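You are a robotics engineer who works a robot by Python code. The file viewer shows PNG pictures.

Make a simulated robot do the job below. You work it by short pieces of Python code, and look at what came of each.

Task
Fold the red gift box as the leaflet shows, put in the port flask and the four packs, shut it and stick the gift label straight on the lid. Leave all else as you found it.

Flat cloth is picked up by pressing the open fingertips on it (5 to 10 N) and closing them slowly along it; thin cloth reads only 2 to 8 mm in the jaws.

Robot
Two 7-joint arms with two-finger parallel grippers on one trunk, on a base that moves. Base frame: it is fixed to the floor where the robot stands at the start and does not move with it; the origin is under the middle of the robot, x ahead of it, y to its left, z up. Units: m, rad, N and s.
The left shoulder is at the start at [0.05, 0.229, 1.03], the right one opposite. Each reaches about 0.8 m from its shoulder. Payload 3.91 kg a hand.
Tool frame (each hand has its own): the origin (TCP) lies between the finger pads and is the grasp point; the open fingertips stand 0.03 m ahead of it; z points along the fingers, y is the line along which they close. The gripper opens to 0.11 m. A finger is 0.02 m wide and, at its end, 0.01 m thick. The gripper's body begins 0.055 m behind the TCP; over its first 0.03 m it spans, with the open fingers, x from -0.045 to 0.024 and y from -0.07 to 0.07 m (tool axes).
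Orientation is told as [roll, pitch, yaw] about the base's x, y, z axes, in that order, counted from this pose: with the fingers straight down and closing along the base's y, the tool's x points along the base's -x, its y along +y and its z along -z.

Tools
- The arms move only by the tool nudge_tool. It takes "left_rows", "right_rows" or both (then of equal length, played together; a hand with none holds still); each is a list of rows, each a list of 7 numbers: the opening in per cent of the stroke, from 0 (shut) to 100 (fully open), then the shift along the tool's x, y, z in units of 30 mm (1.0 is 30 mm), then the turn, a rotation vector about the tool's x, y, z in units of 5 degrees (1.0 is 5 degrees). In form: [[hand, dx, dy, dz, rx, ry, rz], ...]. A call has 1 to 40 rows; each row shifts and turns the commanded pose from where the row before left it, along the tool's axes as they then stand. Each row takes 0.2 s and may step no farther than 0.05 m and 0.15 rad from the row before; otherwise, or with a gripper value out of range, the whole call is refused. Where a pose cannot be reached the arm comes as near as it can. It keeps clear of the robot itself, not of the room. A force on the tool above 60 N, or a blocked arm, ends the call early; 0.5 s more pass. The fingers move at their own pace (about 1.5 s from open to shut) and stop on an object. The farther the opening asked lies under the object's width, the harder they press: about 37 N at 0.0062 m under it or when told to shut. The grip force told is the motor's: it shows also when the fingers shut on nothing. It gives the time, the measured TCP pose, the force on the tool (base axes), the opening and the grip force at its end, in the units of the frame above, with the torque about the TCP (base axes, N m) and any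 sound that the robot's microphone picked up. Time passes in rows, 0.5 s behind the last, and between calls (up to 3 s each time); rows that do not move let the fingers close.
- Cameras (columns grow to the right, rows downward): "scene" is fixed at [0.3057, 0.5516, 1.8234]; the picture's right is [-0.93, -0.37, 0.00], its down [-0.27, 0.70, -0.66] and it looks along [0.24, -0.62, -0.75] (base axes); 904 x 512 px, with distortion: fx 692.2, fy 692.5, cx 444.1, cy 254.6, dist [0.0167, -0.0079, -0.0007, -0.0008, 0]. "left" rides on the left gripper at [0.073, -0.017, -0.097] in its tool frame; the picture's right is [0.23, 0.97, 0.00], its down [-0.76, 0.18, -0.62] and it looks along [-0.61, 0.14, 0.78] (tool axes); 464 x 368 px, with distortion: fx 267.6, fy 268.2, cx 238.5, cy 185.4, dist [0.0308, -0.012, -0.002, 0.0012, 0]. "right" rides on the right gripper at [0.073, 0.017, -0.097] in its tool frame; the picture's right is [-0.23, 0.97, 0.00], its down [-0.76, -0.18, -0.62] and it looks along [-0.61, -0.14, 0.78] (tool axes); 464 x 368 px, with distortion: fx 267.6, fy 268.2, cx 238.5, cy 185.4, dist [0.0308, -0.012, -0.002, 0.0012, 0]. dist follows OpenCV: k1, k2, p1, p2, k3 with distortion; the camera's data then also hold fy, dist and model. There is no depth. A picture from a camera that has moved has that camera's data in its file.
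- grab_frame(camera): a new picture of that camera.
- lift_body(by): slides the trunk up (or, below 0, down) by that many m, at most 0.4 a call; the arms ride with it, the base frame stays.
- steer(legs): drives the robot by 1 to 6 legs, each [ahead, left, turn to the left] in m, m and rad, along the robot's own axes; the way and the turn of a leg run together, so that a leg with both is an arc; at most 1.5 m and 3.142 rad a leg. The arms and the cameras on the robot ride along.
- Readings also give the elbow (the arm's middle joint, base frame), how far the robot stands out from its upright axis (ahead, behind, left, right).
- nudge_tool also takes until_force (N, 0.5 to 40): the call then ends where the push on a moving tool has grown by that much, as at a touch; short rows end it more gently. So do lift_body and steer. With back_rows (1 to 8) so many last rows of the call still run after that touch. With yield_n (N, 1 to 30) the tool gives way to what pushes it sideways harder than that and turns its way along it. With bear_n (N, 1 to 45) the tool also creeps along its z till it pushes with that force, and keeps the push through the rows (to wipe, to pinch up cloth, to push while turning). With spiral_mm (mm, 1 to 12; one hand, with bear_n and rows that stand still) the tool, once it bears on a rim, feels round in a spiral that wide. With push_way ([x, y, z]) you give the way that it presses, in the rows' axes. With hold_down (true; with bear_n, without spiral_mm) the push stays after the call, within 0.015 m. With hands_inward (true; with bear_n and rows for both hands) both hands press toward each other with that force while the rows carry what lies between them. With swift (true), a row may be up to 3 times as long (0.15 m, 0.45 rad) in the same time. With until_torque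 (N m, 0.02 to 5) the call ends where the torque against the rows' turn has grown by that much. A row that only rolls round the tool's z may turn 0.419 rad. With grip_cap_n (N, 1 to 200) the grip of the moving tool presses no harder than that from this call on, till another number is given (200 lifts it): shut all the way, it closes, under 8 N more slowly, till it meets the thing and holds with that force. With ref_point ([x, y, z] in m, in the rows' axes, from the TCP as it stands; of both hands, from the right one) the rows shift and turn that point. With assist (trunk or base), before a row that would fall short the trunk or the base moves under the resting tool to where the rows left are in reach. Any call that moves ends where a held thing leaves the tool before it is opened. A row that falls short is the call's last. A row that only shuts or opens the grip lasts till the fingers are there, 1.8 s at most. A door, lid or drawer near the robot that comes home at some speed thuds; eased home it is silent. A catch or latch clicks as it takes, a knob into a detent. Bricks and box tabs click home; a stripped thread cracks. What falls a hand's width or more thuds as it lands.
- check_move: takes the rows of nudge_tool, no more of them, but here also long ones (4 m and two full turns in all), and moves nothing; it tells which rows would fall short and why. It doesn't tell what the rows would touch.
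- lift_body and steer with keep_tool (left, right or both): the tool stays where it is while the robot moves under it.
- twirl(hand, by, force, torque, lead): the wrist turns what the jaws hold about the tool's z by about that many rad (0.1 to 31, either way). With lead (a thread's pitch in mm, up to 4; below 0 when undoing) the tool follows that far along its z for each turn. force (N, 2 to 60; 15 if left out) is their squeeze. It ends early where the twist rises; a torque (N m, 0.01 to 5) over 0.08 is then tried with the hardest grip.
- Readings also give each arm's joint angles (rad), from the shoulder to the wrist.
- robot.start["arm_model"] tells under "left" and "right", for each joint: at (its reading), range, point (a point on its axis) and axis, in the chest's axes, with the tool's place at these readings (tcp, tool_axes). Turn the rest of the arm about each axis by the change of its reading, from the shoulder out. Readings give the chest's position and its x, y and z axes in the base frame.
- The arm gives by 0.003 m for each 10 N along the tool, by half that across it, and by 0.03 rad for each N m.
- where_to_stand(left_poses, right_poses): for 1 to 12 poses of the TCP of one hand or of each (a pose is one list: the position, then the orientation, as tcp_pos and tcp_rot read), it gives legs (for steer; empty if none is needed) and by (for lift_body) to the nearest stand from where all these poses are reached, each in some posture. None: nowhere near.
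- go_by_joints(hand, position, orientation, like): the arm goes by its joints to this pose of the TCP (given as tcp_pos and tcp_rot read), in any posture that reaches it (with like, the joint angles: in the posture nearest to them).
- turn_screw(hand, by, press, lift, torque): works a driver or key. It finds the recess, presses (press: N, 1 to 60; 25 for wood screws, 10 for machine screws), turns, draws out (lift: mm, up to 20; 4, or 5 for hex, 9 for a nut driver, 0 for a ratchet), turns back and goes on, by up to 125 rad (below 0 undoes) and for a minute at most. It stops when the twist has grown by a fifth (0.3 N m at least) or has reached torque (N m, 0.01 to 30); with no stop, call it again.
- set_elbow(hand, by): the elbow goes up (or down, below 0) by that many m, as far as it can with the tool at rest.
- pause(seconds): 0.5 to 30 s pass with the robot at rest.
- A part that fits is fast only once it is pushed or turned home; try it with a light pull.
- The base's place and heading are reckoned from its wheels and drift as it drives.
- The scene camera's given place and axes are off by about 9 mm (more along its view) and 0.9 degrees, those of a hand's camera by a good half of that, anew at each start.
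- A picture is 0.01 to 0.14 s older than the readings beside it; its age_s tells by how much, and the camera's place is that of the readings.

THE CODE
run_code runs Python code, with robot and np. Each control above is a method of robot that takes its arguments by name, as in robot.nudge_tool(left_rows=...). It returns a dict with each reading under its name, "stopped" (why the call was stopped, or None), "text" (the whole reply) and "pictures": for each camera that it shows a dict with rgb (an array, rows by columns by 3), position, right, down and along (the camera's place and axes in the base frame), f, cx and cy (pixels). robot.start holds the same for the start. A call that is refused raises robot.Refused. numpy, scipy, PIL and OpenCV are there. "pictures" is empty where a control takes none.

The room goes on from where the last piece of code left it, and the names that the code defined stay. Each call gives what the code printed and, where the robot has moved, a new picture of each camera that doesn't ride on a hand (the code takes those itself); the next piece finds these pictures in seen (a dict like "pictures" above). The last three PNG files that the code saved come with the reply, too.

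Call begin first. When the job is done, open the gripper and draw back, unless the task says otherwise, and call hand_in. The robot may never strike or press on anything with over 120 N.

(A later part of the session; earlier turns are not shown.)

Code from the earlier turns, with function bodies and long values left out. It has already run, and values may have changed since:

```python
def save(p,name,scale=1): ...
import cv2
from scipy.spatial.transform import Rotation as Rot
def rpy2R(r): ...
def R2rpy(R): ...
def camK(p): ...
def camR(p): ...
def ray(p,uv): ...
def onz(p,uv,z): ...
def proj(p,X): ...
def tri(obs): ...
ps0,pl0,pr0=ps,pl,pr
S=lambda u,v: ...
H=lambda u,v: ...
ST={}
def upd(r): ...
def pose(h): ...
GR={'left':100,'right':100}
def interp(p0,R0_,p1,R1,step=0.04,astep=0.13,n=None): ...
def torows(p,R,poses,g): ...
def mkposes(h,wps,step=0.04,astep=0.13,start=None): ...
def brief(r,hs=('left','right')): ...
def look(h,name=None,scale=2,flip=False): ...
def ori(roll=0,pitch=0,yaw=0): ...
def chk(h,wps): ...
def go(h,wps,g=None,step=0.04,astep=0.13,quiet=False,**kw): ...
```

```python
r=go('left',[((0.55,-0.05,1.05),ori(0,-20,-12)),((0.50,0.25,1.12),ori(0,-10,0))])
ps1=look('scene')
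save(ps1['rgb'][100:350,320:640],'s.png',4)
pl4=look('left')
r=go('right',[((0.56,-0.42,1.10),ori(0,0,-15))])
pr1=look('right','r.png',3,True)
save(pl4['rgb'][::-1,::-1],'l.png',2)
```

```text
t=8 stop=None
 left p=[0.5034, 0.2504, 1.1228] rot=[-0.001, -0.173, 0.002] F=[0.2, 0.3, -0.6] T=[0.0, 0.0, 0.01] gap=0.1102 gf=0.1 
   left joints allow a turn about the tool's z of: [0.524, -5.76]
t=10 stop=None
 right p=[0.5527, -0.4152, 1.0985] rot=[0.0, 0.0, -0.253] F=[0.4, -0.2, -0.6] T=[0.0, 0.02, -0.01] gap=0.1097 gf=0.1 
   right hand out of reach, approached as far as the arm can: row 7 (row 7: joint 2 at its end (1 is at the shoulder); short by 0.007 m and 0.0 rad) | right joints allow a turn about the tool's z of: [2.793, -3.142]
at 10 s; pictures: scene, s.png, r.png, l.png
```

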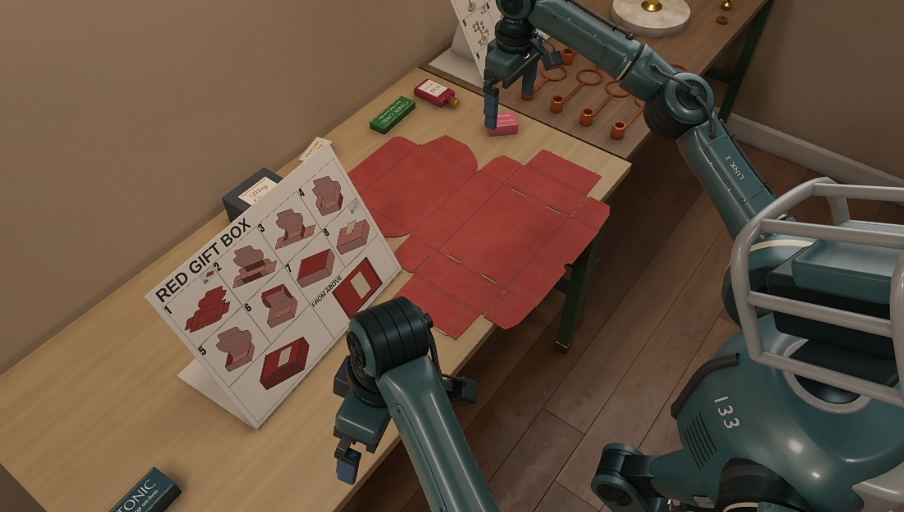

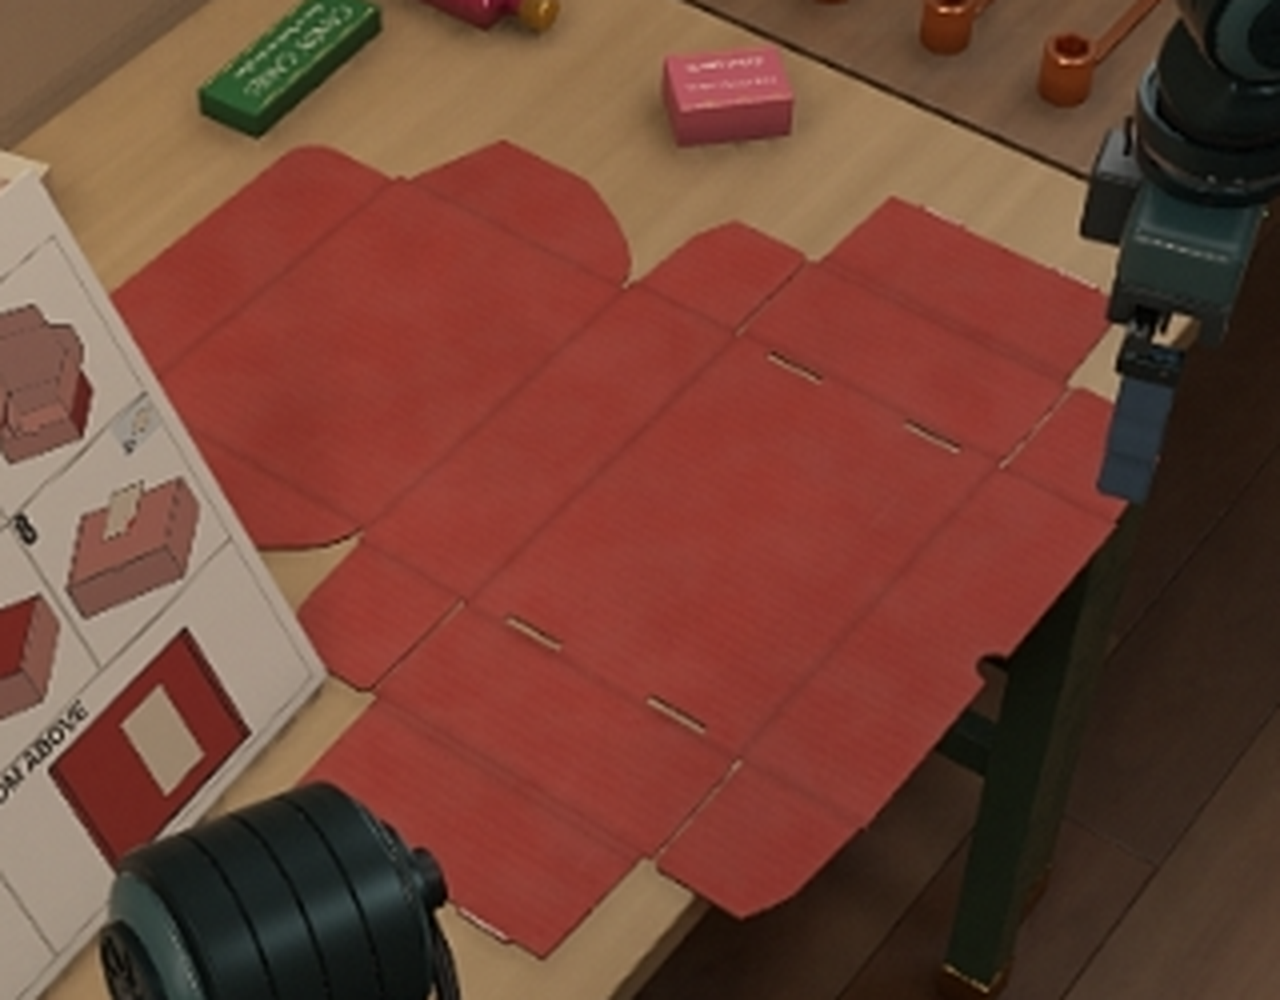

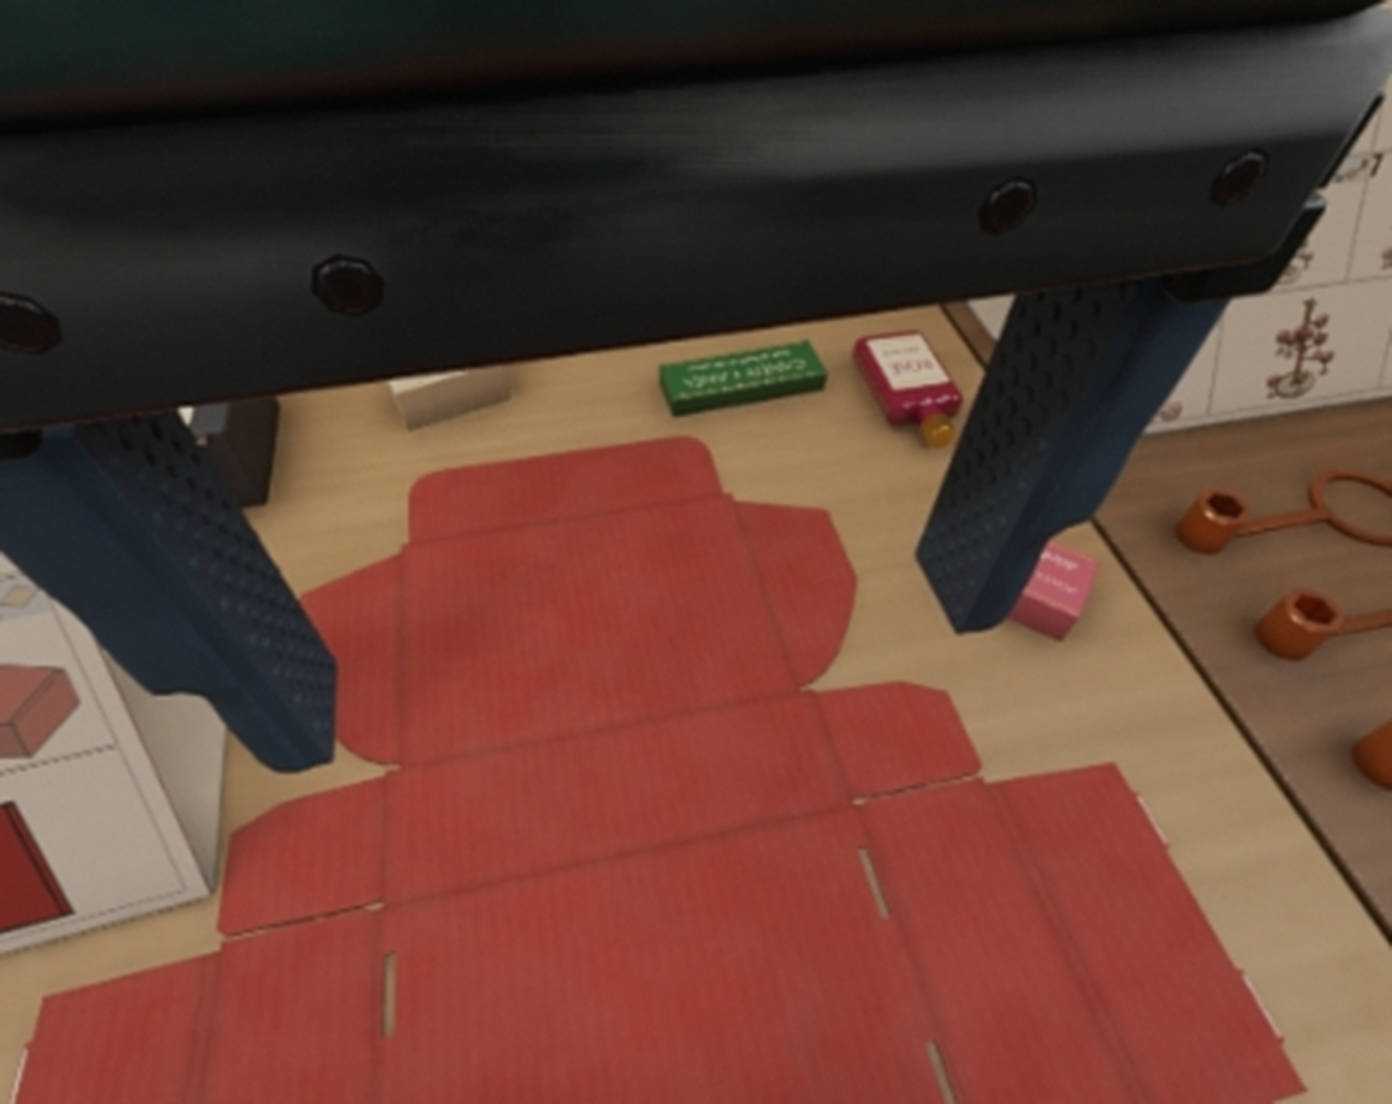

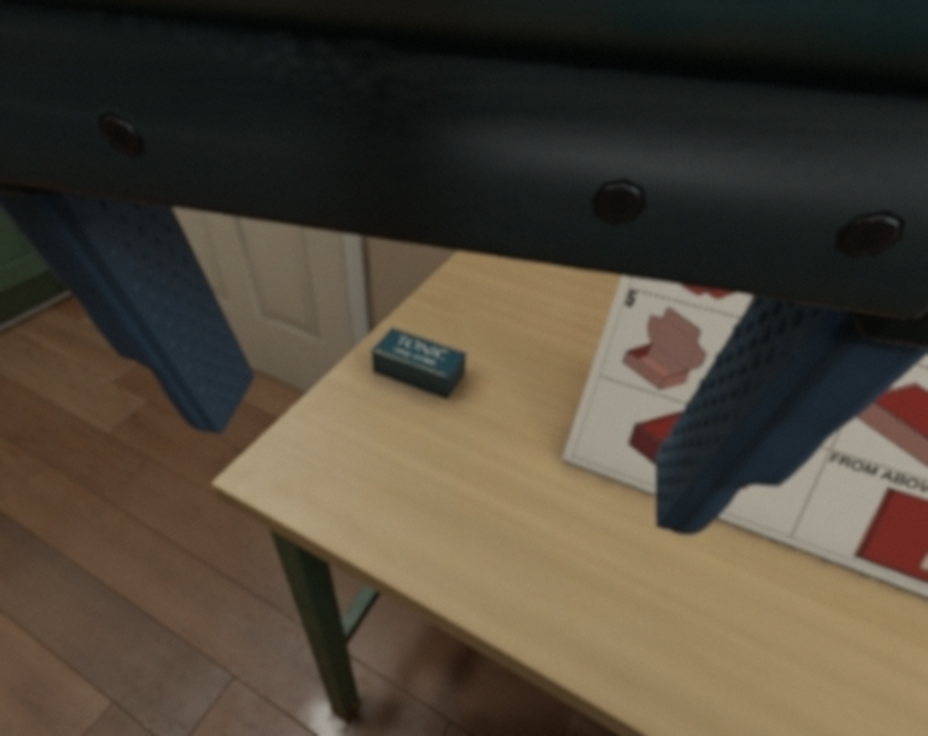

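```python
S1=lambda u,v:(320+(u-1.5)/4,100+(v-1.5)/4)
F3=lambda u,v:(463-(u-1)/3,367-(v-1)/3)
pts={'BL':(466,601),'BR':(738,333),'FL':(741,760),'FR':(1000,467),'lidL':(362,530),'lidR':(626,287),'tuckR':(400,178),'wingFL':(541,960),'wingBR':(891,197)}
for k,v in pts.items(): print(k,onz(ps1,S1(*v),0.772))
for k,v in {'BL':(385,906),'BR':(853,803),'lidL':(398,768),'lidR':(803,689),'tuckR':(732,495),'tuckL':(403,547),'wingBR':(1115,763)}.items(): print(k,onz(pr1,F3(*v),0.772))
print('edge',onz(ps1,(631,163),.77),onz(ps1,(340,511),.77),'leg',onz(ps1,(563,350),0))
print(robot.check_move(right_rows=[[100,0,0,0,0,0,0]])['text'])
print(ST['stands out'])
```

```text
BL [ 0.6648 -0.3191  0.772 ]
BR [ 0.5982 -0.5606  0.772 ]
FL [ 0.5021 -0.2718  0.772 ]
FR [ 0.4357 -0.5118  0.772 ]
lidL [ 0.7338 -0.3454  0.772 ]
lidR [ 0.6692 -0.5738  0.772 ]
tuckR [ 0.8255 -0.6153  0.772 ]
wingFL [ 0.5509 -0.1272  0.772 ]
wingBR [ 0.5513 -0.7044  0.772 ]
BL [ 0.6525 -0.3042  0.772 ]
BR [ 0.5867 -0.5393  0.772 ]
lidL [ 0.7196 -0.3289  0.772 ]
lidR [ 0.6561 -0.5533  0.772 ]
tuckR [ 0.8087 -0.5936  0.772 ]
tuckL [ 0.8709 -0.374   0.772 ]
wingBR [ 0.5388 -0.6807  0.772 ]
edge [ 0.3484 -0.7326  0.77  ] [0.6026 0.2298 0.77  ] leg [ 0.4016 -0.7129  0.    ]
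every row is in reach
[0.601, 0.295, 0.474, 0.486]
at 10 s; pictures: scene
```

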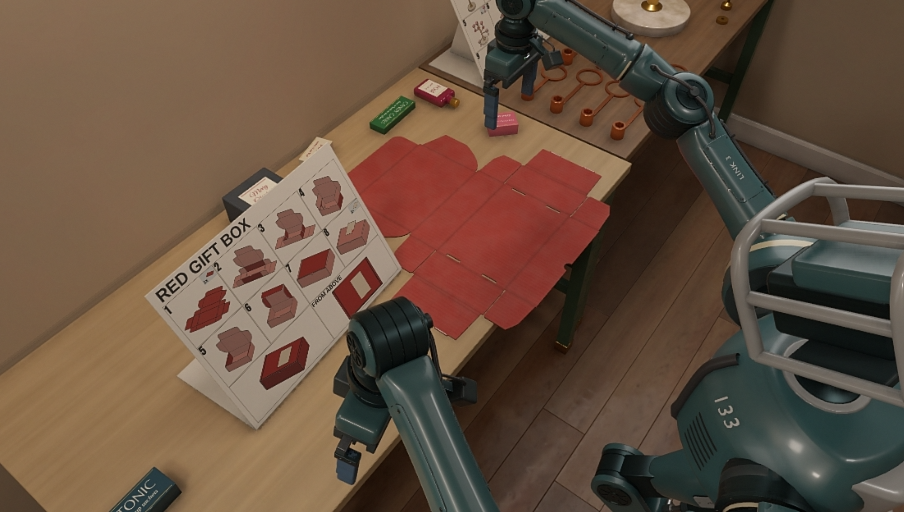

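```python
r=go('right',[((0.42,-0.25,1.05),ori(0,0,0))])
r=go('left',[((0.42,0.25,1.05),ori(0,0,0))])
r=upd(robot.steer(legs=[[0.067,-0.272,0],[0,0,-0.262]])); brief(r); print(r['robot x, y, heading'],r['left_joint angles'],r['right_joint angles'],r['left_elbow'],r['right_elbow'],r['chest position'])
```

```text
t=11 stop=None
 right p=[0.4197, -0.2535, 1.0479] rot=[-0.001, -0.007, 0.0] F=[0.0, 0.1, -0.3] T=[-0.02, 0.0, 0.01] gap=0.1097 gf=0.1 
   right joints allow a turn about the tool's z of: [2.443, -3.84]
t=13 stop=None
 left p=[0.4188, 0.2491, 1.0494] rot=[0.001, -0.003, 0.001] F=[0.7, 1.3, 0.1] T=[-0.02, 0.01, -0.02] gap=0.1102 gf=0.2 
   left joints allow a turn about the tool's z of: [0.698, -5.585]
t=17 stop=None
 left p=[0.5385, -0.1418, 1.0508] rot=[0.001, 0.001, -0.257] F=[-0.7, 0.6, -0.6] T=[0.01, 0.0, 0.0] gap=0.1102 gf=0.1
 right p=[0.4127, -0.6274, 1.0485] rot=[0.001, -0.007, -0.259] F=[-0.1, -0.7, 0.0] T=[0.04, 0.01, 0.0] gap=0.1097 gf=0.1 
   
[0.065, -0.281, -0.257] [2.175, 0.892, -1.689, 1.733, -1.134, 1.855, -2.26] [-0.714, 2.288, 1.105, 1.738, 2.124, -1.696, 0.791] [0.4014, 0.1083, 1.1475] [0.148, -0.7637, 1.188] [0.0685, -0.2763, 1.0306]
at 17 s; pictures: scene
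```

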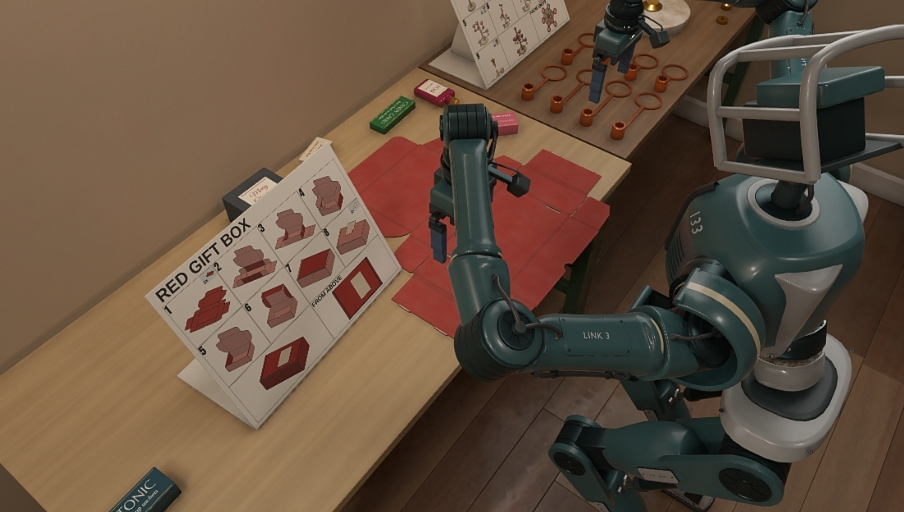

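```python
W=Rot.from_euler('z',-15,degrees=True).as_matrix()  # base = W @ w
def pose(h): return W.T@np.array(ST[h+'_tcp_pos']),W.T@rpy2R(ST[h+'_tcp_rot'])
def force(h): return W.T@np.array(ST[h+'_force'])
CAL={c:np.zeros(6) for c in('left','right','scene')}
def toW(p,c):
    q=dict(p); q['cam']=c
    q['pos0']=W.T@np.array(p['position']); q['R0']=camR(p)@W
    return recal(q)
def recal(q,cal=None):
    d=(cal or CAL)[q['cam']]; q=dict(q)
    R=Rot.from_rotvec(d[3:]).as_matrix()@q['R0']
    q['position']=q['pos0']+q['R0'].T@d[:3]; q['right'],q['down'],q['along']=R
    return q
def look(h,name=None,scale=2,flip=False):
    p=toW(robot.grab_frame(camera=h)['pictures'][h],h)
    if h!='scene': p['tcp']=pose(h)
    if name: save(p['rgb'][::-1,::-1] if flip else p,name,scale)
    return p
def brief(r,hs=('left','right')):
    s='t=%.0f stop=%s'%(r.get('time_s',0),r.get('stopped'))
    for h in hs:
        p,R=pose(h)
        s+='\n %s p=%s z=%s y=%s F=%s T=%s gap=%s gf=%s q=%s'%(h[0],p,np.round(R[:,2],2),np.round(R[:,1],2),np.round(force(h),1),np.round(W.T@np.array(r[h+'_torque']),2),r[h+'_finger_gap'],r[h+'_finger_force'],np.round(r[h+'_joint angles'],1))
    ex=[l for l in r['text'].split('\n') if l and not any(l.startswith(k) for k in('time_s','left_','right_','trunk travel','robot x','stands out','chest ','left joints allow','right joints allow'))]
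    print(s+('\n   '+' | '.join(ex) if ex else ''))
print(pose('left'),pose('right'),W.T@np.array(ST['chest position']))
views=[]
for h,wps in (('right',[((0.58,-0.33,1.08),ori(0,10,0)),((0.55,-0.30,0.95),ori(0,5,30)),((0.62,-0.36,0.95),ori(-10,-5,-20)),((0.52,-0.42,0.92),ori(15,10,50)),((0.54,-0.52,1.05),ori(0,0,0))]),
              ('left',[((0.58,-0.17,1.08),ori(0,10,0)),((0.55,-0.18,0.95),ori(0,5,-30)),((0.62,-0.16,0.95),ori(10,-5,10)),((0.52,-0.08,0.92),ori(-15,10,-50)),((0.54,0.0,1.05),ori(0,0,0))])):
    for w in wps:
        r=go(h,[w]); upd(robot.pause(seconds=0.5)); views.append(look(h))
ps2=look('scene')
im=np.vstack([np.hstack([v['rgb'][::-1,::-1] for v in views[i:i+4]]) for i in (0,5)])
save(im,'v.png')
```

```text
(array([0.5569, 0.0024, 1.0508]), array([[-1.    , -0.0048, -0.001 ],
       [-0.0048,  1.    ,  0.001 ],
       [ 0.001 ,  0.001 , -1.    ]])) (array([ 0.561 , -0.4992,  1.0485]), array([[-1.    , -0.0028,  0.007 ],
       [-0.0028,  1.    ,  0.001 ],
       [-0.007 ,  0.001 , -1.    ]])) [ 0.1377 -0.2492  1.0306]
t=18 stop=None
 r p=[ 0.5707 -0.3969  1.0663] z=[-0.11  0.   -0.99] y=[0. 1. 0.] F=[ 0.3 -0.8 -0.2] T=[ 0.02  0.03 -0.01] gap=0.1097 gf=0.0 q=[-1.1  2.6  1.6  1.5  2.1 -1.9  1. ]
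   right hand out of reach, approached as far as the arm can: row 4 (row 4: joint 2 at its end (1 is at the shoulder); short by 0.032 m and 0.035 rad)
t=19 stop=None
 r p=[ 0.5717 -0.3949  1.0595] z=[-0.11 -0.   -0.99] y=[-0.01  1.    0.  ] F=[0.  0.3 0.9] T=[ 0.02  0.01 -0.01] gap=0.1097 gf=0.1 q=[-1.1  2.6  1.6  1.5  2.1 -1.9  1. ]
   right hand out of reach, approached as far as the arm can: row 1 (row 1: joint 2 at its end (1 is at the shoulder); short by 0.026 m and 0.087 rad)
t=20 stop=None
 r p=[ 0.5717 -0.3943  1.0571] z=[-0.1  0.  -1. ] y=[0. 1. 0.] F=[-0.4 -0.1  0.1] T=[ 0.02 -0.03 -0.01] gap=0.1097 gf=0.1 q=[-1.1  2.6  1.6  1.5  2.1 -1.9  1.1]
   right hand out of reach, approached as far as the arm can: row 1 (row 1: joint 2 at its end (1 is at the shoulder); short by 0.028 m and 0.087 rad)
t=22 stop=None
 r p=[ 0.5214 -0.4212  0.9227] z=[-0.3   0.04 -0.95] y=[-0.71  0.65  0.26] F=[ 0.1 -0.2 -0.1] T=[ 0.01 -0.02  0.02] gap=0.1097 gf=0.0 q=[-1.1  2.4  1.2  1.9  2.2 -1.5  0.1]
t=25 stop=None
 r p=[ 0.5385 -0.52    1.0452] z=[ 0.    0.01 -1.  ] y=[0.01 1.   0.01] F=[-0.4 -0.7 -0.8] T=[-0.01  0.03 -0.01] gap=0.1097 gf=0.0 q=[-0.6  2.2  1.   1.8  2.2 -1.7  0.8]
t=27 stop=None
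 l p=[ 0.5792 -0.1707  1.0794] z=[-0.17 -0.   -0.98] y=[-0.  1. -0.] F=[ 0.8 -0.1  0.5] T=[-0.03  0.    0.01] gap=0.1102 gf=0.1 q=[ 2.2  0.3 -1.7  1.3 -0.9  1.9 -2.1]
t=28 stop=None
 l p=[ 0.5494 -0.1794  0.9504] z=[-0.08  0.04 -1.  ] y=[ 0.5   0.86 -0.  ] F=[-0.8  0.2 -0.2] T=[-0.01 -0.    0.  ] gap=0.1102 gf=0.0 q=[ 2.   0.4 -1.7  1.7 -1.1  1.6 -2.4]
t=31 stop=None
 l p=[ 0.6204 -0.1604  0.9495] z=[ 0.05  0.19 -0.98] y=[-0.19  0.97  0.18] F=[ 0.   0.2 -0.7] T=[-0.01 -0.    0.04] gap=0.1102 gf=0.1 q=[ 2.1  0.3 -1.9  1.5 -1.2  1.6 -1.9]
t=34 stop=None
 l p=[ 0.5208 -0.0796  0.9182] z=[-0.31 -0.04 -0.95] y=[ 0.71  0.65 -0.26] F=[-1.2  0.1 -0.4] T=[-0.01  0.01  0.02] gap=0.1102 gf=0.1 q=[ 1.9  0.8 -1.8  1.8 -1.   1.7 -2.9]
t=36 stop=None
 l p=[0.5392 0.0019 1.052 ] z=[ 0.  0. -1.] y=[-0.01  1.    0.  ] F=[0.2 0.1 0.3] T=[-0.    0.01 -0.02] gap=0.1102 gf=0.0 q=[ 2.2  0.9 -1.7  1.8 -1.1  1.8 -2.2]
at 36 s; pictures: scene, v.png
```

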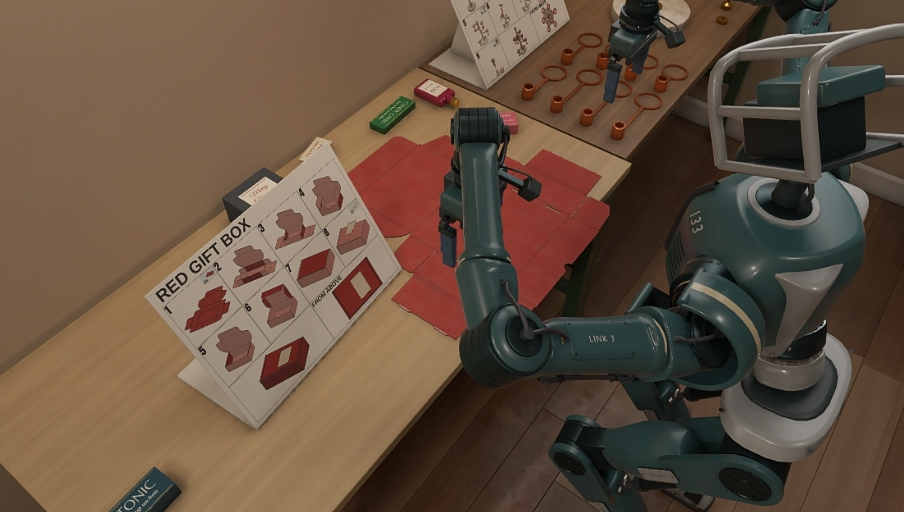

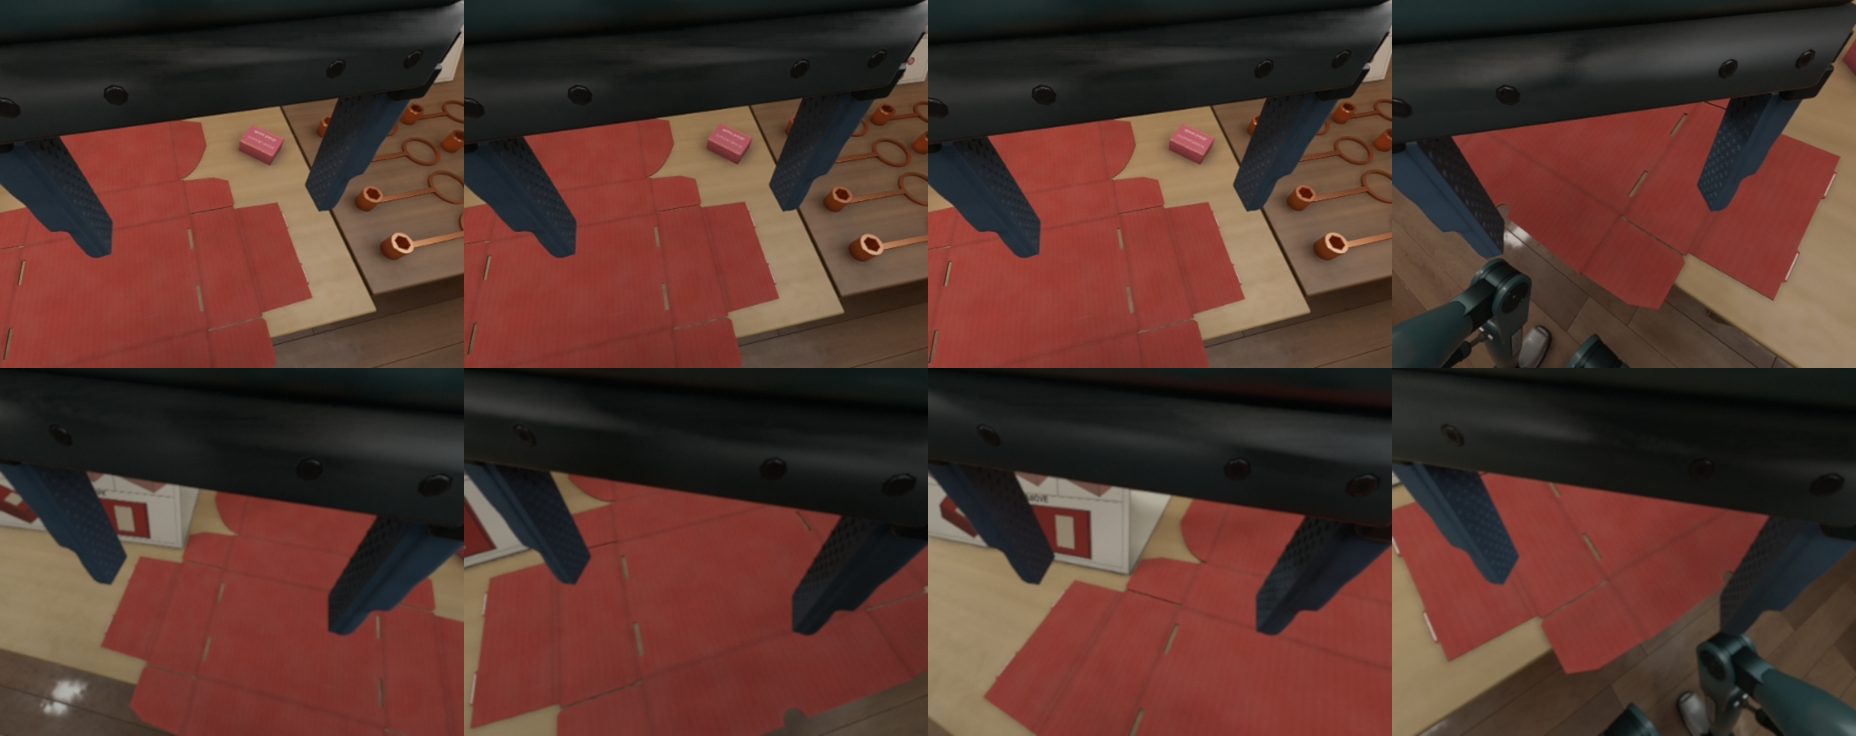

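```python
from scipy.optimize import least_squares
AM=robot.start['arm_model']
def rotm(a,t):
    K=np.array([[0,-a[2],a[1]],[a[2],0,-a[0]],[-a[1],a[0],0]]); return np.eye(3)+np.sin(t)*K+(1-np.cos(t))*K@K
AMn={h:dict(at=np.array(AM[h]['at']),pt=np.array(AM[h]['point']),ax=np.array(AM[h]['axis'])/np.linalg.norm(AM[h]['axis'],axis=1)[:,None],tcp=np.array(AM[h]['tcp']),R=Rot.from_matrix(np.array(AM[h]['tool_axes']).T).as_matrix(),rng=np.array(AM[h]['range'])) for h in AM}
def chest(): return W.T@np.array(ST['chest position']),W.T@np.array(ST['chest axes']).T
def fk(h,q,ch=None,full=False):
    m=AMn[h]; t,R=ch or chest(); t=t.copy(); P=[];A=[]
    for i in range(7):
        P.append(t+R@m['pt'][i]); A.append(R@m['ax'][i])
        Q=rotm(m['ax'][i],q[i]-m['at'][i]); t=t+R@(m['pt'][i]-Q@m['pt'][i]); R=R@Q
    p=t+R@m['tcp']; Rt=R@m['R']
    return (p,Rt,np.array(P),np.array(A)) if full else (p,Rt)
def ik(h,p,R,q0,ch=None,it=60,center=0.0):
    m=AMn[h]; q=np.array(q0,float); lo,hi=m['rng'][:,0]+0.03,m['rng'][:,1]-0.03
    mid=(lo+hi)/2; half=(hi-lo)/2
    for k in range(it):
        pp,RR,P,A=fk(h,q,ch,True)
        e=np.r_[p-pp,0.3*Rot.from_matrix(R@RR.T).as_rotvec()]
        if np.linalg.norm(e)<3e-4 and (k>8 or center==0): break
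        J=np.r_[np.cross(A,pp-P).T,0.3*A.T]
        free=np.ones(7)
        for _ in range(3):
            Jf=J*free; Ji=Jf.T@np.linalg.inv(Jf@Jf.T+1e-4*np.eye(6)); dq=Ji@e
            if center and k<it-10: dq+=(np.eye(7)-Ji@Jf)@(-center*((q-mid)/half)**5)*free
            bad=((q+dq<lo)|(q+dq>hi))&(free>0)&((q<=lo+1e-6)|(q>=hi-1e-6))
            if not bad.any(): break
            free[bad]=0
        dq*=min(1,0.3/max(1e-9,np.abs(dq).max())); q=np.clip(q+dq,lo,hi)
    return q,np.linalg.norm(e)
def qs(h): return np.array(ST[h+'_joint angles'])
for h in('left','right'): print(fk(h,qs(h))[0],pose(h)[0],np.abs(fk(h,qs(h))[1]-pose(h)[1]).max())
def allik(h,p,R,n=30,ch=None):
    m=AMn[h]; out=[]
    for i in range(n):
        q,e=ik(h,np.array(p,float),R,np.random.uniform(m['rng'][:,0],m['rng'][:,1]),ch,center=0.15)
        if e<1e-3:
            mg=np.minimum(q-m['rng'][:,0],m['rng'][:,1]-q).min()
            if not any(np.abs(q-o[1]).max()<0.3 for o in out): out.append((mg,q,fk(h,q,ch,True)[2][3]))
    return sorted(out,key=lambda o:-o[0])
for h,y in(('left',-0.1),('right',-0.4)):
    for o in allik(h,(0.6,y,0.9),ori()): print(h,round(o[0],2),np.round(o[1],2),o[2])
```

```text
[0.539  0.0024 1.0507] [0.539  0.0018 1.0516] 0.000970070456953328
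[ 0.5387 -0.5185  1.0443] [ 0.5385 -0.5196  1.0456] 0.00231870602320427
left 0.58 [ 1.97  0.62 -1.91  1.74 -1.26  1.43 -2.11] [0.4314 0.1463 1.1269]
left 0.16 [ 1.47  0.62 -1.25  1.74  1.53 -1.84  1.09] [0.4484 0.1472 1.0102]
left 0.13 [ 1.43  0.61 -1.2   1.74 -1.64  1.88 -2.05] [0.4492 0.1446 1.0008]
left 0.03 [-1.12  2.54  1.17  1.74  1.91 -1.39  1.02] [0.4288 0.143  1.1385]
left 0.03 [-1.12  2.54  1.17  1.74 -1.23  1.39 -2.12] [0.4288 0.143  1.1385]
right 0.44 [ 2.13  0.58 -2.13  1.75  2.   -1.29  0.98] [ 0.4231 -0.6316  1.1646]
right 0.41 [ 2.15  0.57 -2.15  1.75 -1.12  1.27 -2.17] [ 0.4219 -0.629   1.1695]
right 0.31 [ 1.64  0.67 -1.47  1.75 -1.49  1.7  -2.05] [ 0.4441 -0.654   1.0495]
right 0.03 [-1.07  2.54  1.1   1.75  1.95 -1.34  1.  ] [ 0.4265 -0.6384  1.15  ]
right 0.03 [-1.07  2.54  1.1   1.75 -1.19  1.34 -2.14] [ 0.4265 -0.6384  1.15  ]
at 36 s; pictures: none, as the robot has not moved
```

```python
def gj(h,p,R,like=None,quiet=False):
    kw={} if like is None else dict(like=[float(x) for x in like])
    r=upd(robot.go_by_joints(hand=h,position=[float(x) for x in W@np.array(p,float)],orientation=[float(x) for x in R2rpy(W@R)],**kw))
    if not quiet: brief(r,(h,))
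    return r
q1,e=ik('right',np.array((0.5,-0.45,1.05)),ori(),[2.13,0.58,-2.13,1.75,2.,-1.29,0.98],center=0.1); print(q1,e)
q0=qs('right')
for s in np.linspace(0,1,7):
    f=fk('right',q0+(q1-q0)*s,full=True); print(f[0],f[2][3])
try: r=gj('right',(0.5,-0.45,1.05),ori(),q1)
except robot.Refused as ex: print(ex)
```

```text
[ 2.4051  0.8596 -1.8675  1.9486  2.1902 -1.7091  1.0557] 3.3118464294010834e-05
[ 0.5387 -0.5185  1.0443] [ 0.3108 -0.7112  1.195 ]
[ 0.503  -0.6196  1.0581] [ 0.2189 -0.7547  1.1675]
[ 0.4806 -0.6506  1.0297] [ 0.183  -0.781   1.0965]
[ 0.4922 -0.6113  1.0036] [ 0.2143 -0.7871  1.0347]
[ 0.5092 -0.534   1.0076] [ 0.2843 -0.7732  1.0275]
[ 0.5082 -0.4669  1.0271] [ 0.3413 -0.7423  1.087 ]
[ 0.5  -0.45  1.05] [ 0.3402 -0.6992  1.1871]
t=42 stop=None
 r p=[ 0.4999 -0.449   1.0508] z=[-0.   -0.01 -1.  ] y=[ 0.    1.   -0.01] F=[-0.5 -0.3 -0.1] T=[-0.02 -0.01  0.  ] gap=0.1097 gf=0.0 q=[ 2.3  0.9 -1.8  1.9  2.2 -1.7  1.1]
at 42 s; pictures: scene
```

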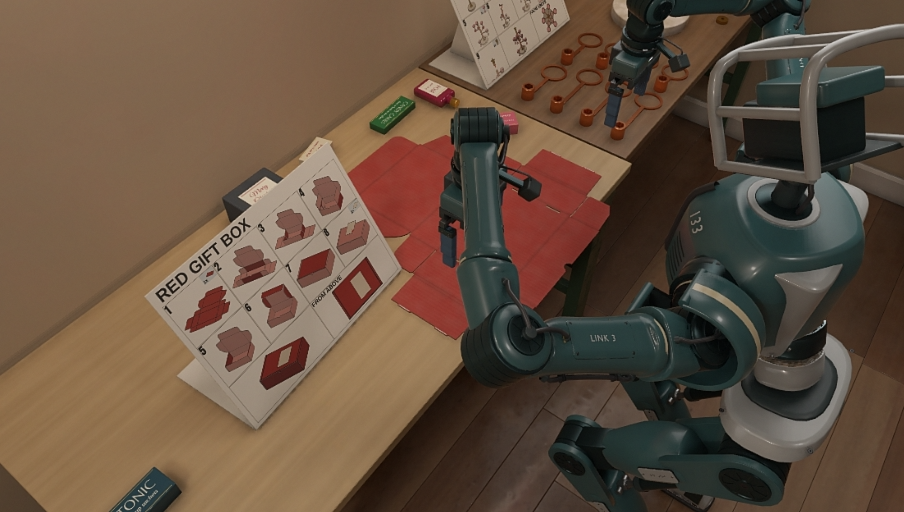

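```python
for w in [((0.58,-0.27,1.08),ori(0,10,0)),((0.55,-0.30,0.95),ori(0,5,30)),((0.60,-0.36,0.93),ori(-10,-5,-20)),((0.78,-0.30,1.0),ori(0,-5,10)),((0.80,-0.28,1.02),ori(0,-20,35)),((0.54,-0.52,1.05),ori(0,0,0))]:
    r=go('right',[w],quiet=True); upd(robot.pause(seconds=0.5)); views.append(look('right')); print(pose('right')[0],r['stopped'])
def ortho(p,z,x0=0.42,x1=1.2,y0=-0.65,y1=0.15,res=0.001):
    xs=np.arange(x1,x0,-res); ys=np.arange(y1,y0,-res)
    X=np.stack([*np.meshgrid(xs,ys,indexing='ij'),np.full((len(xs),len(ys)),z)],-1).reshape(-1,3)
    uv=fproj(p,X).reshape(len(xs),len(ys),2).astype(np.float32)
    return cv2.remap(p['rgb'],uv[...,0],uv[...,1],cv2.INTER_CUBIC)
def fproj(p,X):
    Xc=(np.array(X,float).reshape(-1,3)-p['position'])@camR(p).T
    z=np.where(Xc[:,2]>0.01,Xc[:,2],np.nan); x=Xc[:,0]/z; y=Xc[:,1]/z; r2=x*x+y*y
    k1,k2,p1,p2,k3=p['dist']; f=1+k1*r2+k2*r2*r2
    u=(x*f+2*p1*x*y+p2*(r2+2*x*x))*p['f']+p['cx']; v=(y*f+p1*(r2+2*y*y)+2*p2*x*y)*p['fy']+p['cy']
    uv=np.c_[u,v]; uv[~(r2<2.2)]=-1000
    return uv
save(np.hstack([ortho(views[i],0.772) for i in (10,5)]),'o.png')
save(views[13]['rgb'][::-1,::-1],'a.png',3);save(views[14]['rgb'][::-1,::-1],'b.png',3)
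```

```text
[ 0.5801 -0.2719  1.0812] None
[ 0.5464 -0.3004  0.9495] None
[ 0.6031 -0.3603  0.9297] None
[ 0.7699 -0.3     0.9959] None
[ 0.8027 -0.2812  1.0227] None
[ 0.5386 -0.5201  1.0512] None
at 56 s; pictures: scene, o.png, a.png, b.png
```

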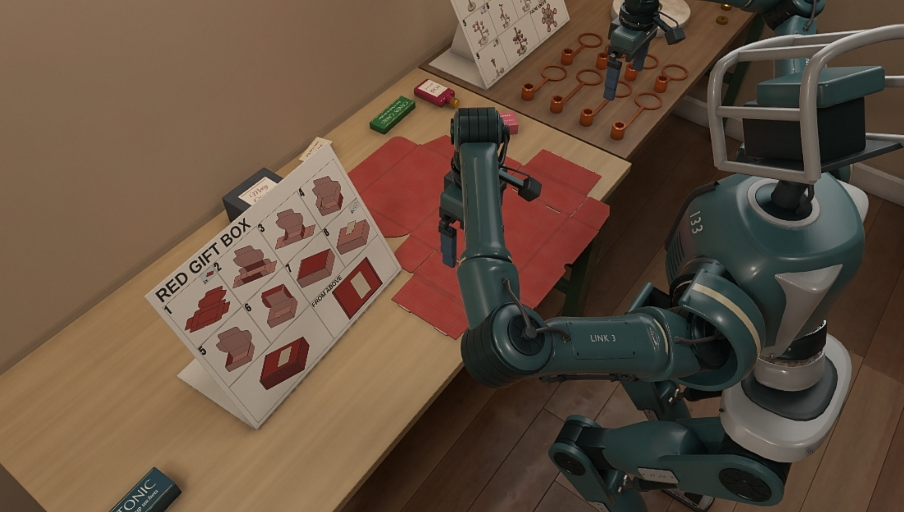

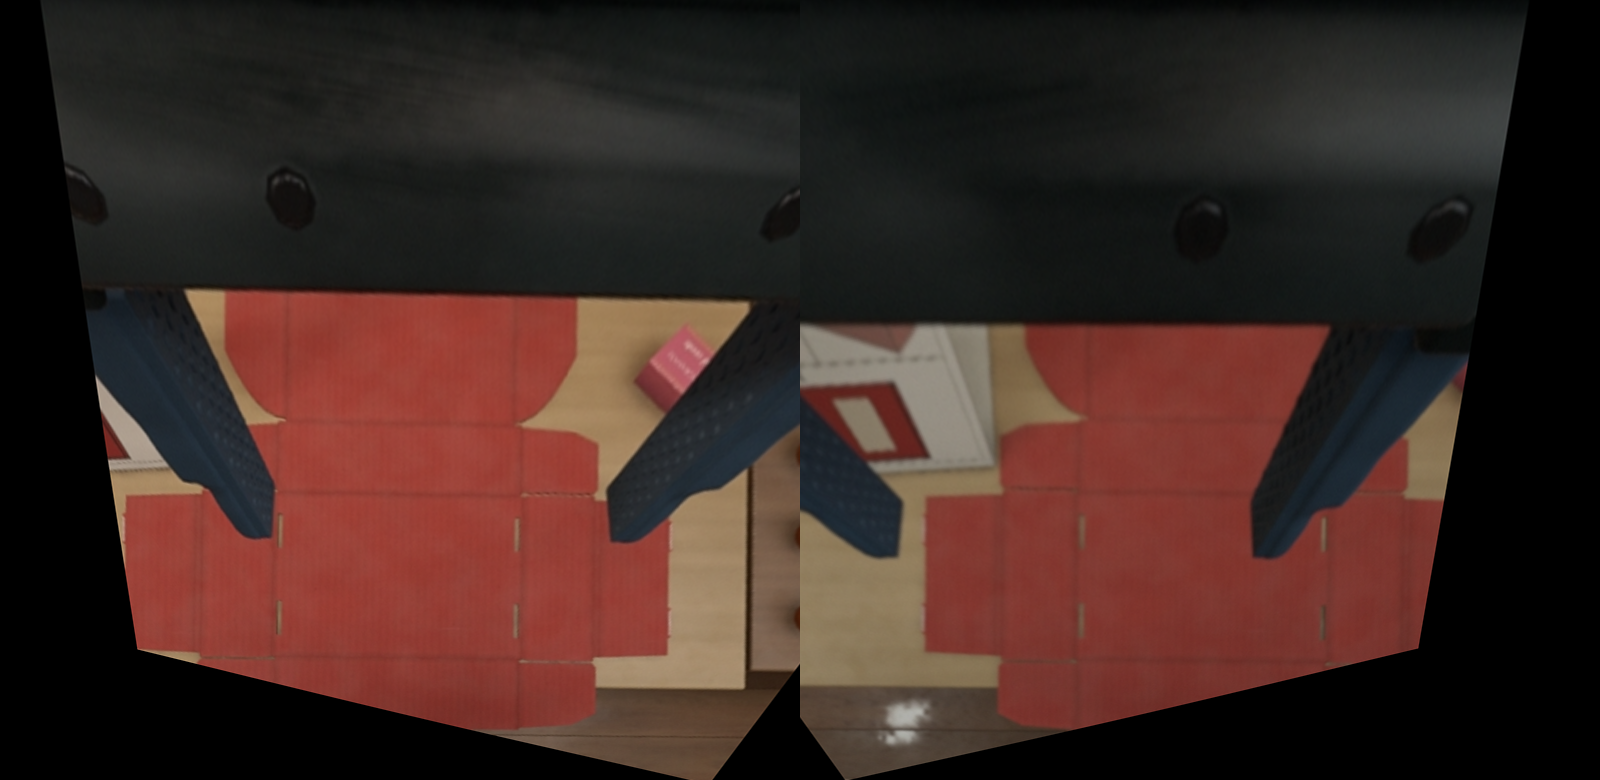

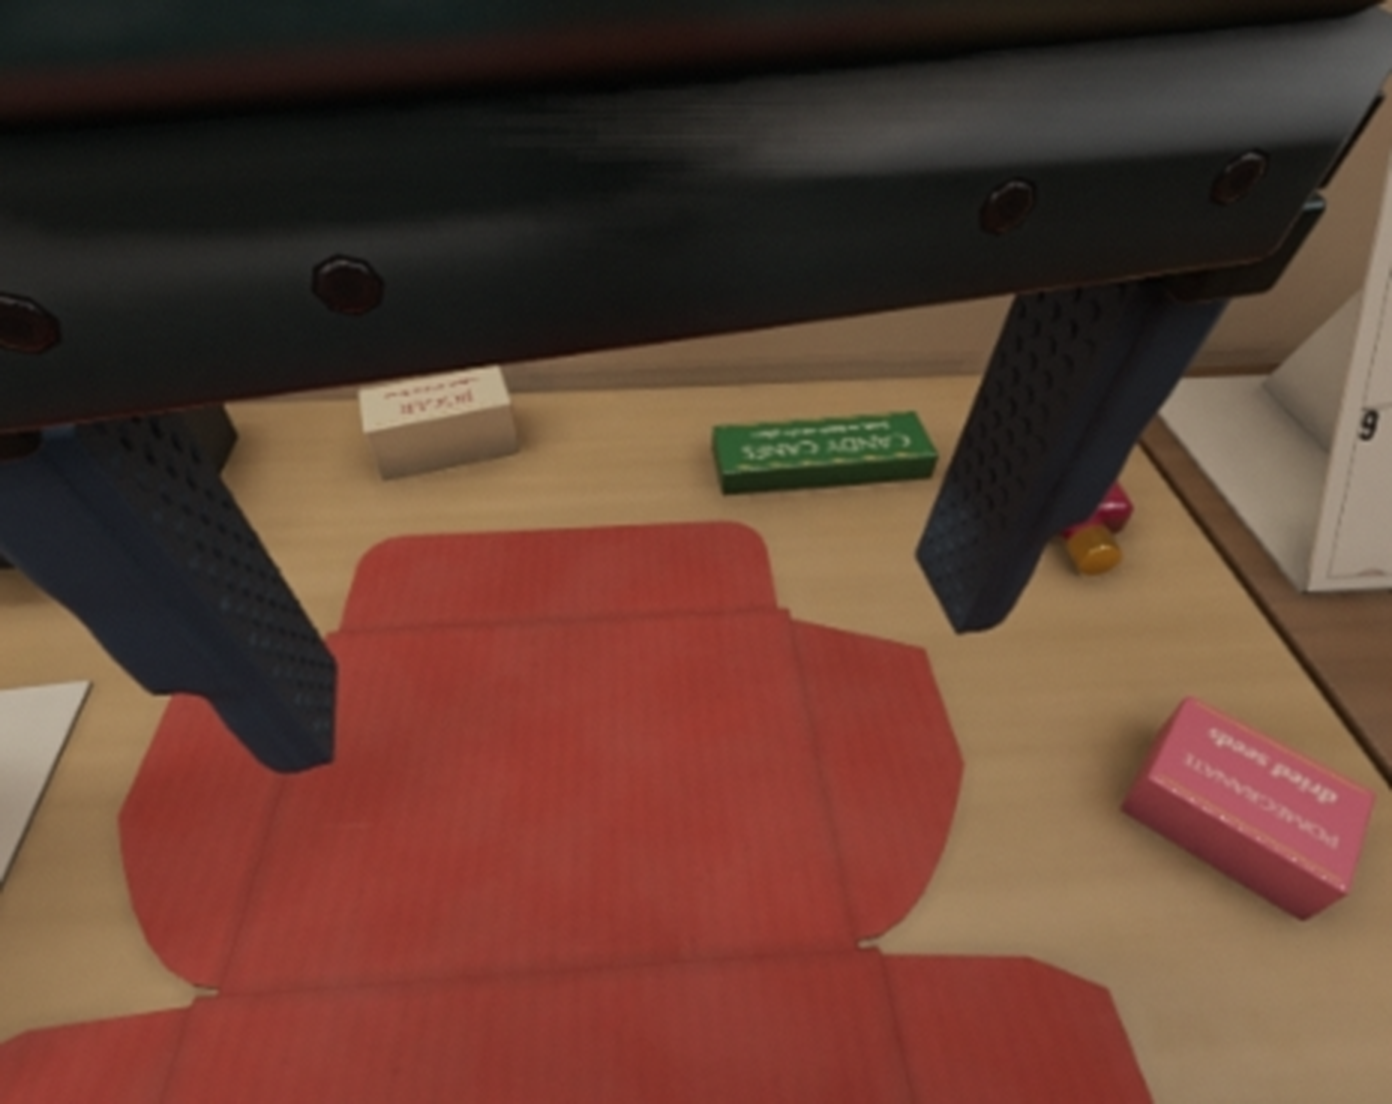

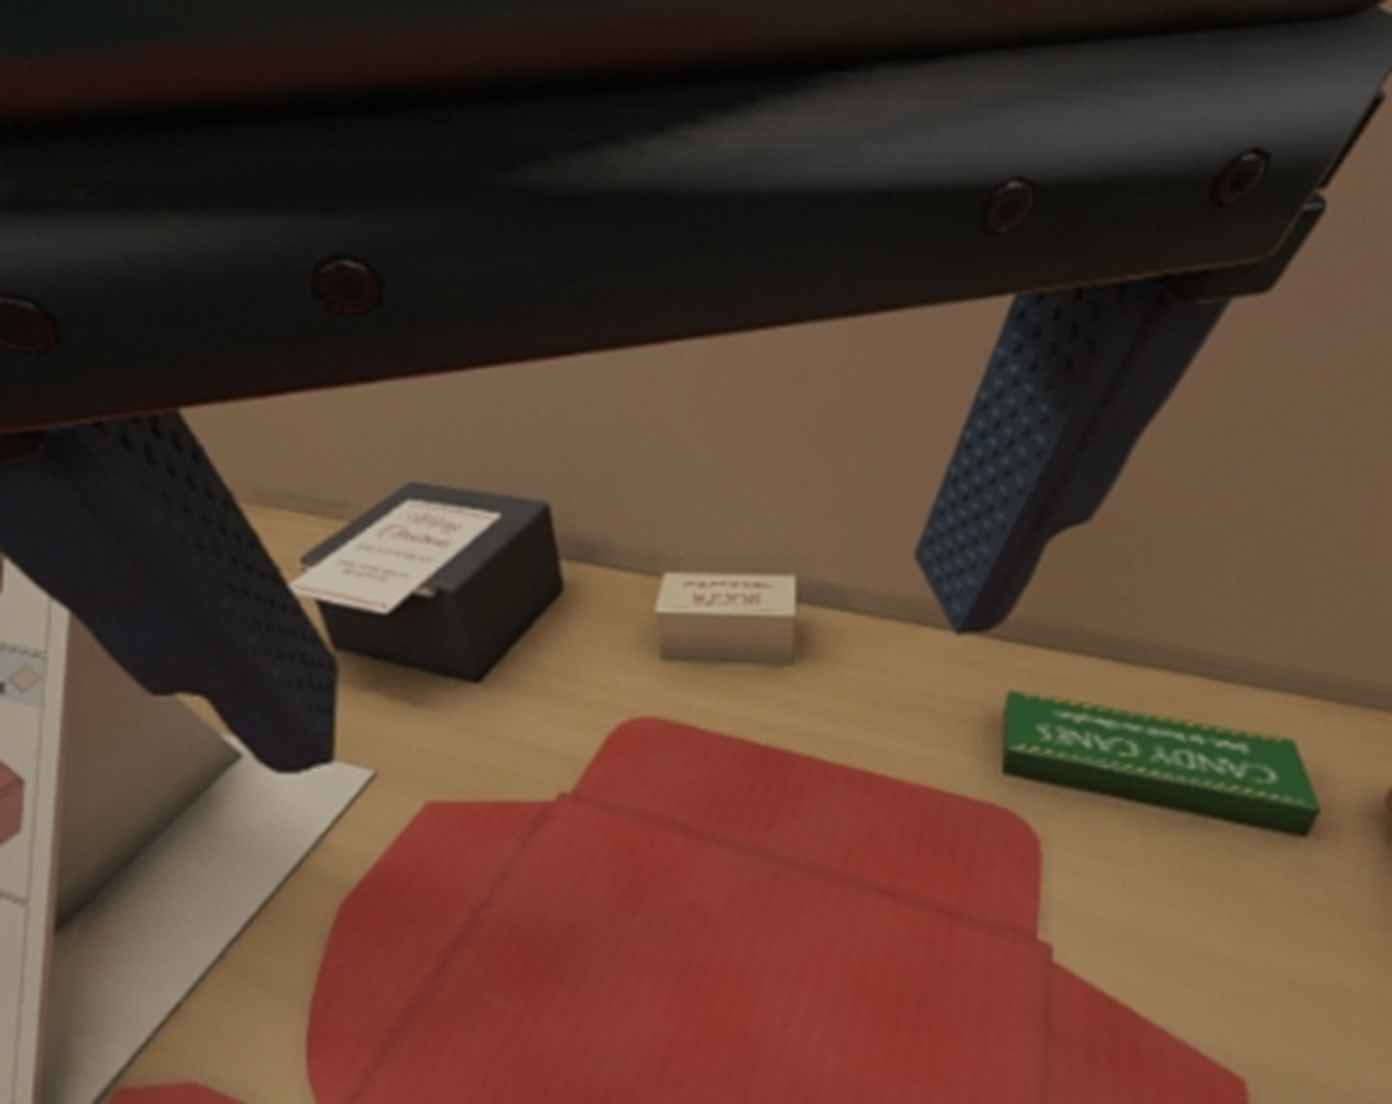

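```python
def patch(p,c,z,hw=0.016,res=0.0005):
    g=np.arange(-hw,hw+1e-9,res)
    X=np.stack([*np.meshgrid(c[0]-g,c[1]-g,indexing='ij'),np.full((len(g),len(g)),z)],-1).reshape(-1,3)
    uv=fproj(p,X).reshape(len(g),len(g),2).astype(np.float32)
    h,w=p['rgb'].shape[:2]
    if uv[...,0].min()<0 or uv[...,1].min()<0 or uv[...,0].max()>w-1 or uv[...,1].max()>h-1: return None
    im=cv2.remap(p['rgb'].astype(np.float32),uv[...,0],uv[...,1],cv2.INTER_CUBIC)
    return im
def feat(im): return cv2.GaussianBlur(im[...,1],(0,0),2)
def okp(im):
    return im is not None and (im[...,0]<im[...,2]+12).mean()<0.01
px=lambda u,v:(1.2-v/1000,0.15-u/1000)
FP=[px(280,515),px(279,547),px(279,603),px(278,634),px(517,519),px(517,551),px(516,607),px(515,637),px(126,495),px(123,651),px(667,654),px(669,498),px(596,660),px(597,496),px(200,655),px(202,493),px(283,420),px(524,425),px(598,442),px(203,436),px(226,350),px(577,355),px(228,277),px(578,282),px(287,257),px(519,260)]
FP=np.array(FP); z0=0.772
ps1w=toW(ps1,'scene'); ps0w=toW(ps0,'scene')
allv=views+[ps1w,look('scene')]
def match(allv,FP,z0,sr):
    obs=[]
    for j,c in enumerate(FP):
        cand=[(i,patch(v,c,z0)) for i,v in enumerate(allv)]
        cand=[(i,im) for i,im in cand if okp(im)]
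        if len(cand)<2: continue
        order=[10,13,11,0,12,5,14]
        ref=sorted(cand,key=lambda t:order.index(t[0]) if t[0] in order else 99)[0]
        T=feat(ref[1])
        for i,_ in cand:
            im=patch(allv[i],c,z0,0.016+(sr if allv[i]['cam']!='scene' else max(sr,0.002)*2.5))
            if im is None: continue
            m=cv2.matchTemplate(feat(im),T,cv2.TM_CCOEFF_NORMED); _,mx,_,(a,b)=cv2.minMaxLoc(m)
            if mx<0.8 or a in(0,m.shape[1]-1) or b in(0,m.shape[0]-1): continue
            sub=lambda l,c_,r_:0.5*(l-r_)/(l-2*c_+r_)
            da=sub(*m[b,a-1:a+2]); db=sub(*m[b-1:b+2,a]); n=(m.shape[0]-1)/2
            X=np.array([c[0]-(b+db-n)*0.0005,c[1]-(a+da-n)*0.0005,z0])
            obs.append((i,j,fproj(allv[i],X)[0]))
    return obs
cams=['left','right','scene']
def ba(allv,obs,FP,z0):
    def res(x):
        cal={c:x[6*k:6*k+6] for k,c in enumerate(cams)}; z=x[18]; P=x[19:].reshape(-1,2)
        vs=[recal(v,cal) for v in allv]
        r=[(fproj(vs[i],[*P[j],z])[0]-uv)/0.5 for i,j,uv in obs]
        pr=[x[0:3]/0.004,x[3:6]/0.007,x[6:9]/0.004,x[9:12]/0.007,x[12:15]/0.012,x[15:18]/0.015,(P-FP).ravel()/0.05]
        return np.concatenate(r+pr)
    x0=np.r_[np.concatenate([CAL[c] for c in cams]),z0,FP.ravel()]
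    s=least_squares(res,x0,loss='soft_l1',x_scale=0.01)
    r=res(s.x)[:2*len(obs)].reshape(-1,2)*0.5
    return s.x,r
for it,sr in enumerate((0.01,0.005)):
    obs=match(allv,FP,z0,sr); x,r_=ba(allv,obs,FP,z0)
    for k,c in enumerate(cams): CAL[c]=x[6*k:6*k+6]
    z0=x[18]; FP=x[19:].reshape(-1,2); allv=[recal(v) for v in allv]
    print(len(obs),z0,CAL)
    print([(i,sum(o[0]==i for o in obs),round(float(np.sqrt((r_[[o[0]==i for o in obs]]**2).mean())),2)) for i in sorted(set(o[0] for o in obs))])
views=allv[:len(views)]
```

```text
148 0.7590383811712078 {'left': array([-0.0029,  0.0002,  0.0073, -0.01  , -0.0034,  0.0023]), 'right': array([-0.0011, -0.0016, -0.0021,  0.0006,  0.0097,  0.0074]), 'scene': array([ 0.0074,  0.001 , -0.0217,  0.0124, -0.0005,  0.0026])}
[(0, 11, 0.55), (1, 11, 0.73), (2, 11, 0.19), (3, 2, 0.28), (4, 3, 0.41), (5, 13, 0.56), (6, 5, 0.92), (7, 7, 0.88), (8, 4, 0.26), (9, 9, 0.82), (10, 12, 0.5), (11, 6, 0.57), (12, 8, 0.41), (13, 7, 0.54), (14, 4, 0.23), (15, 8, 0.33), (16, 18, 1.02), (17, 9, 1.41)]
169 0.7591504263286417 {'left': array([-0.0026,  0.0005,  0.0071, -0.0101, -0.0021,  0.0015]), 'right': array([-0.0016, -0.0016, -0.0023,  0.0017,  0.0095,  0.0062]), 'scene': array([ 0.0072,  0.0026, -0.0199,  0.011 , -0.0007,  0.002 ])}
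[(0, 11, 0.49), (1, 11, 0.74), (2, 11, 0.16), (3, 6, 0.63), (4, 10, 0.56), (5, 13, 0.43), (6, 6, 0.93), (7, 7, 0.66), (8, 4, 0.26), (9, 9, 0.99), (10, 12, 0.52), (11, 7, 0.49), (12, 10, 0.33), (13, 7, 0.7), (14, 4, 0.13), (15, 11, 0.45), (16, 19, 0.21), (17, 11, 0.17)]
at 56 s; pictures: none, as the robot has not moved
```

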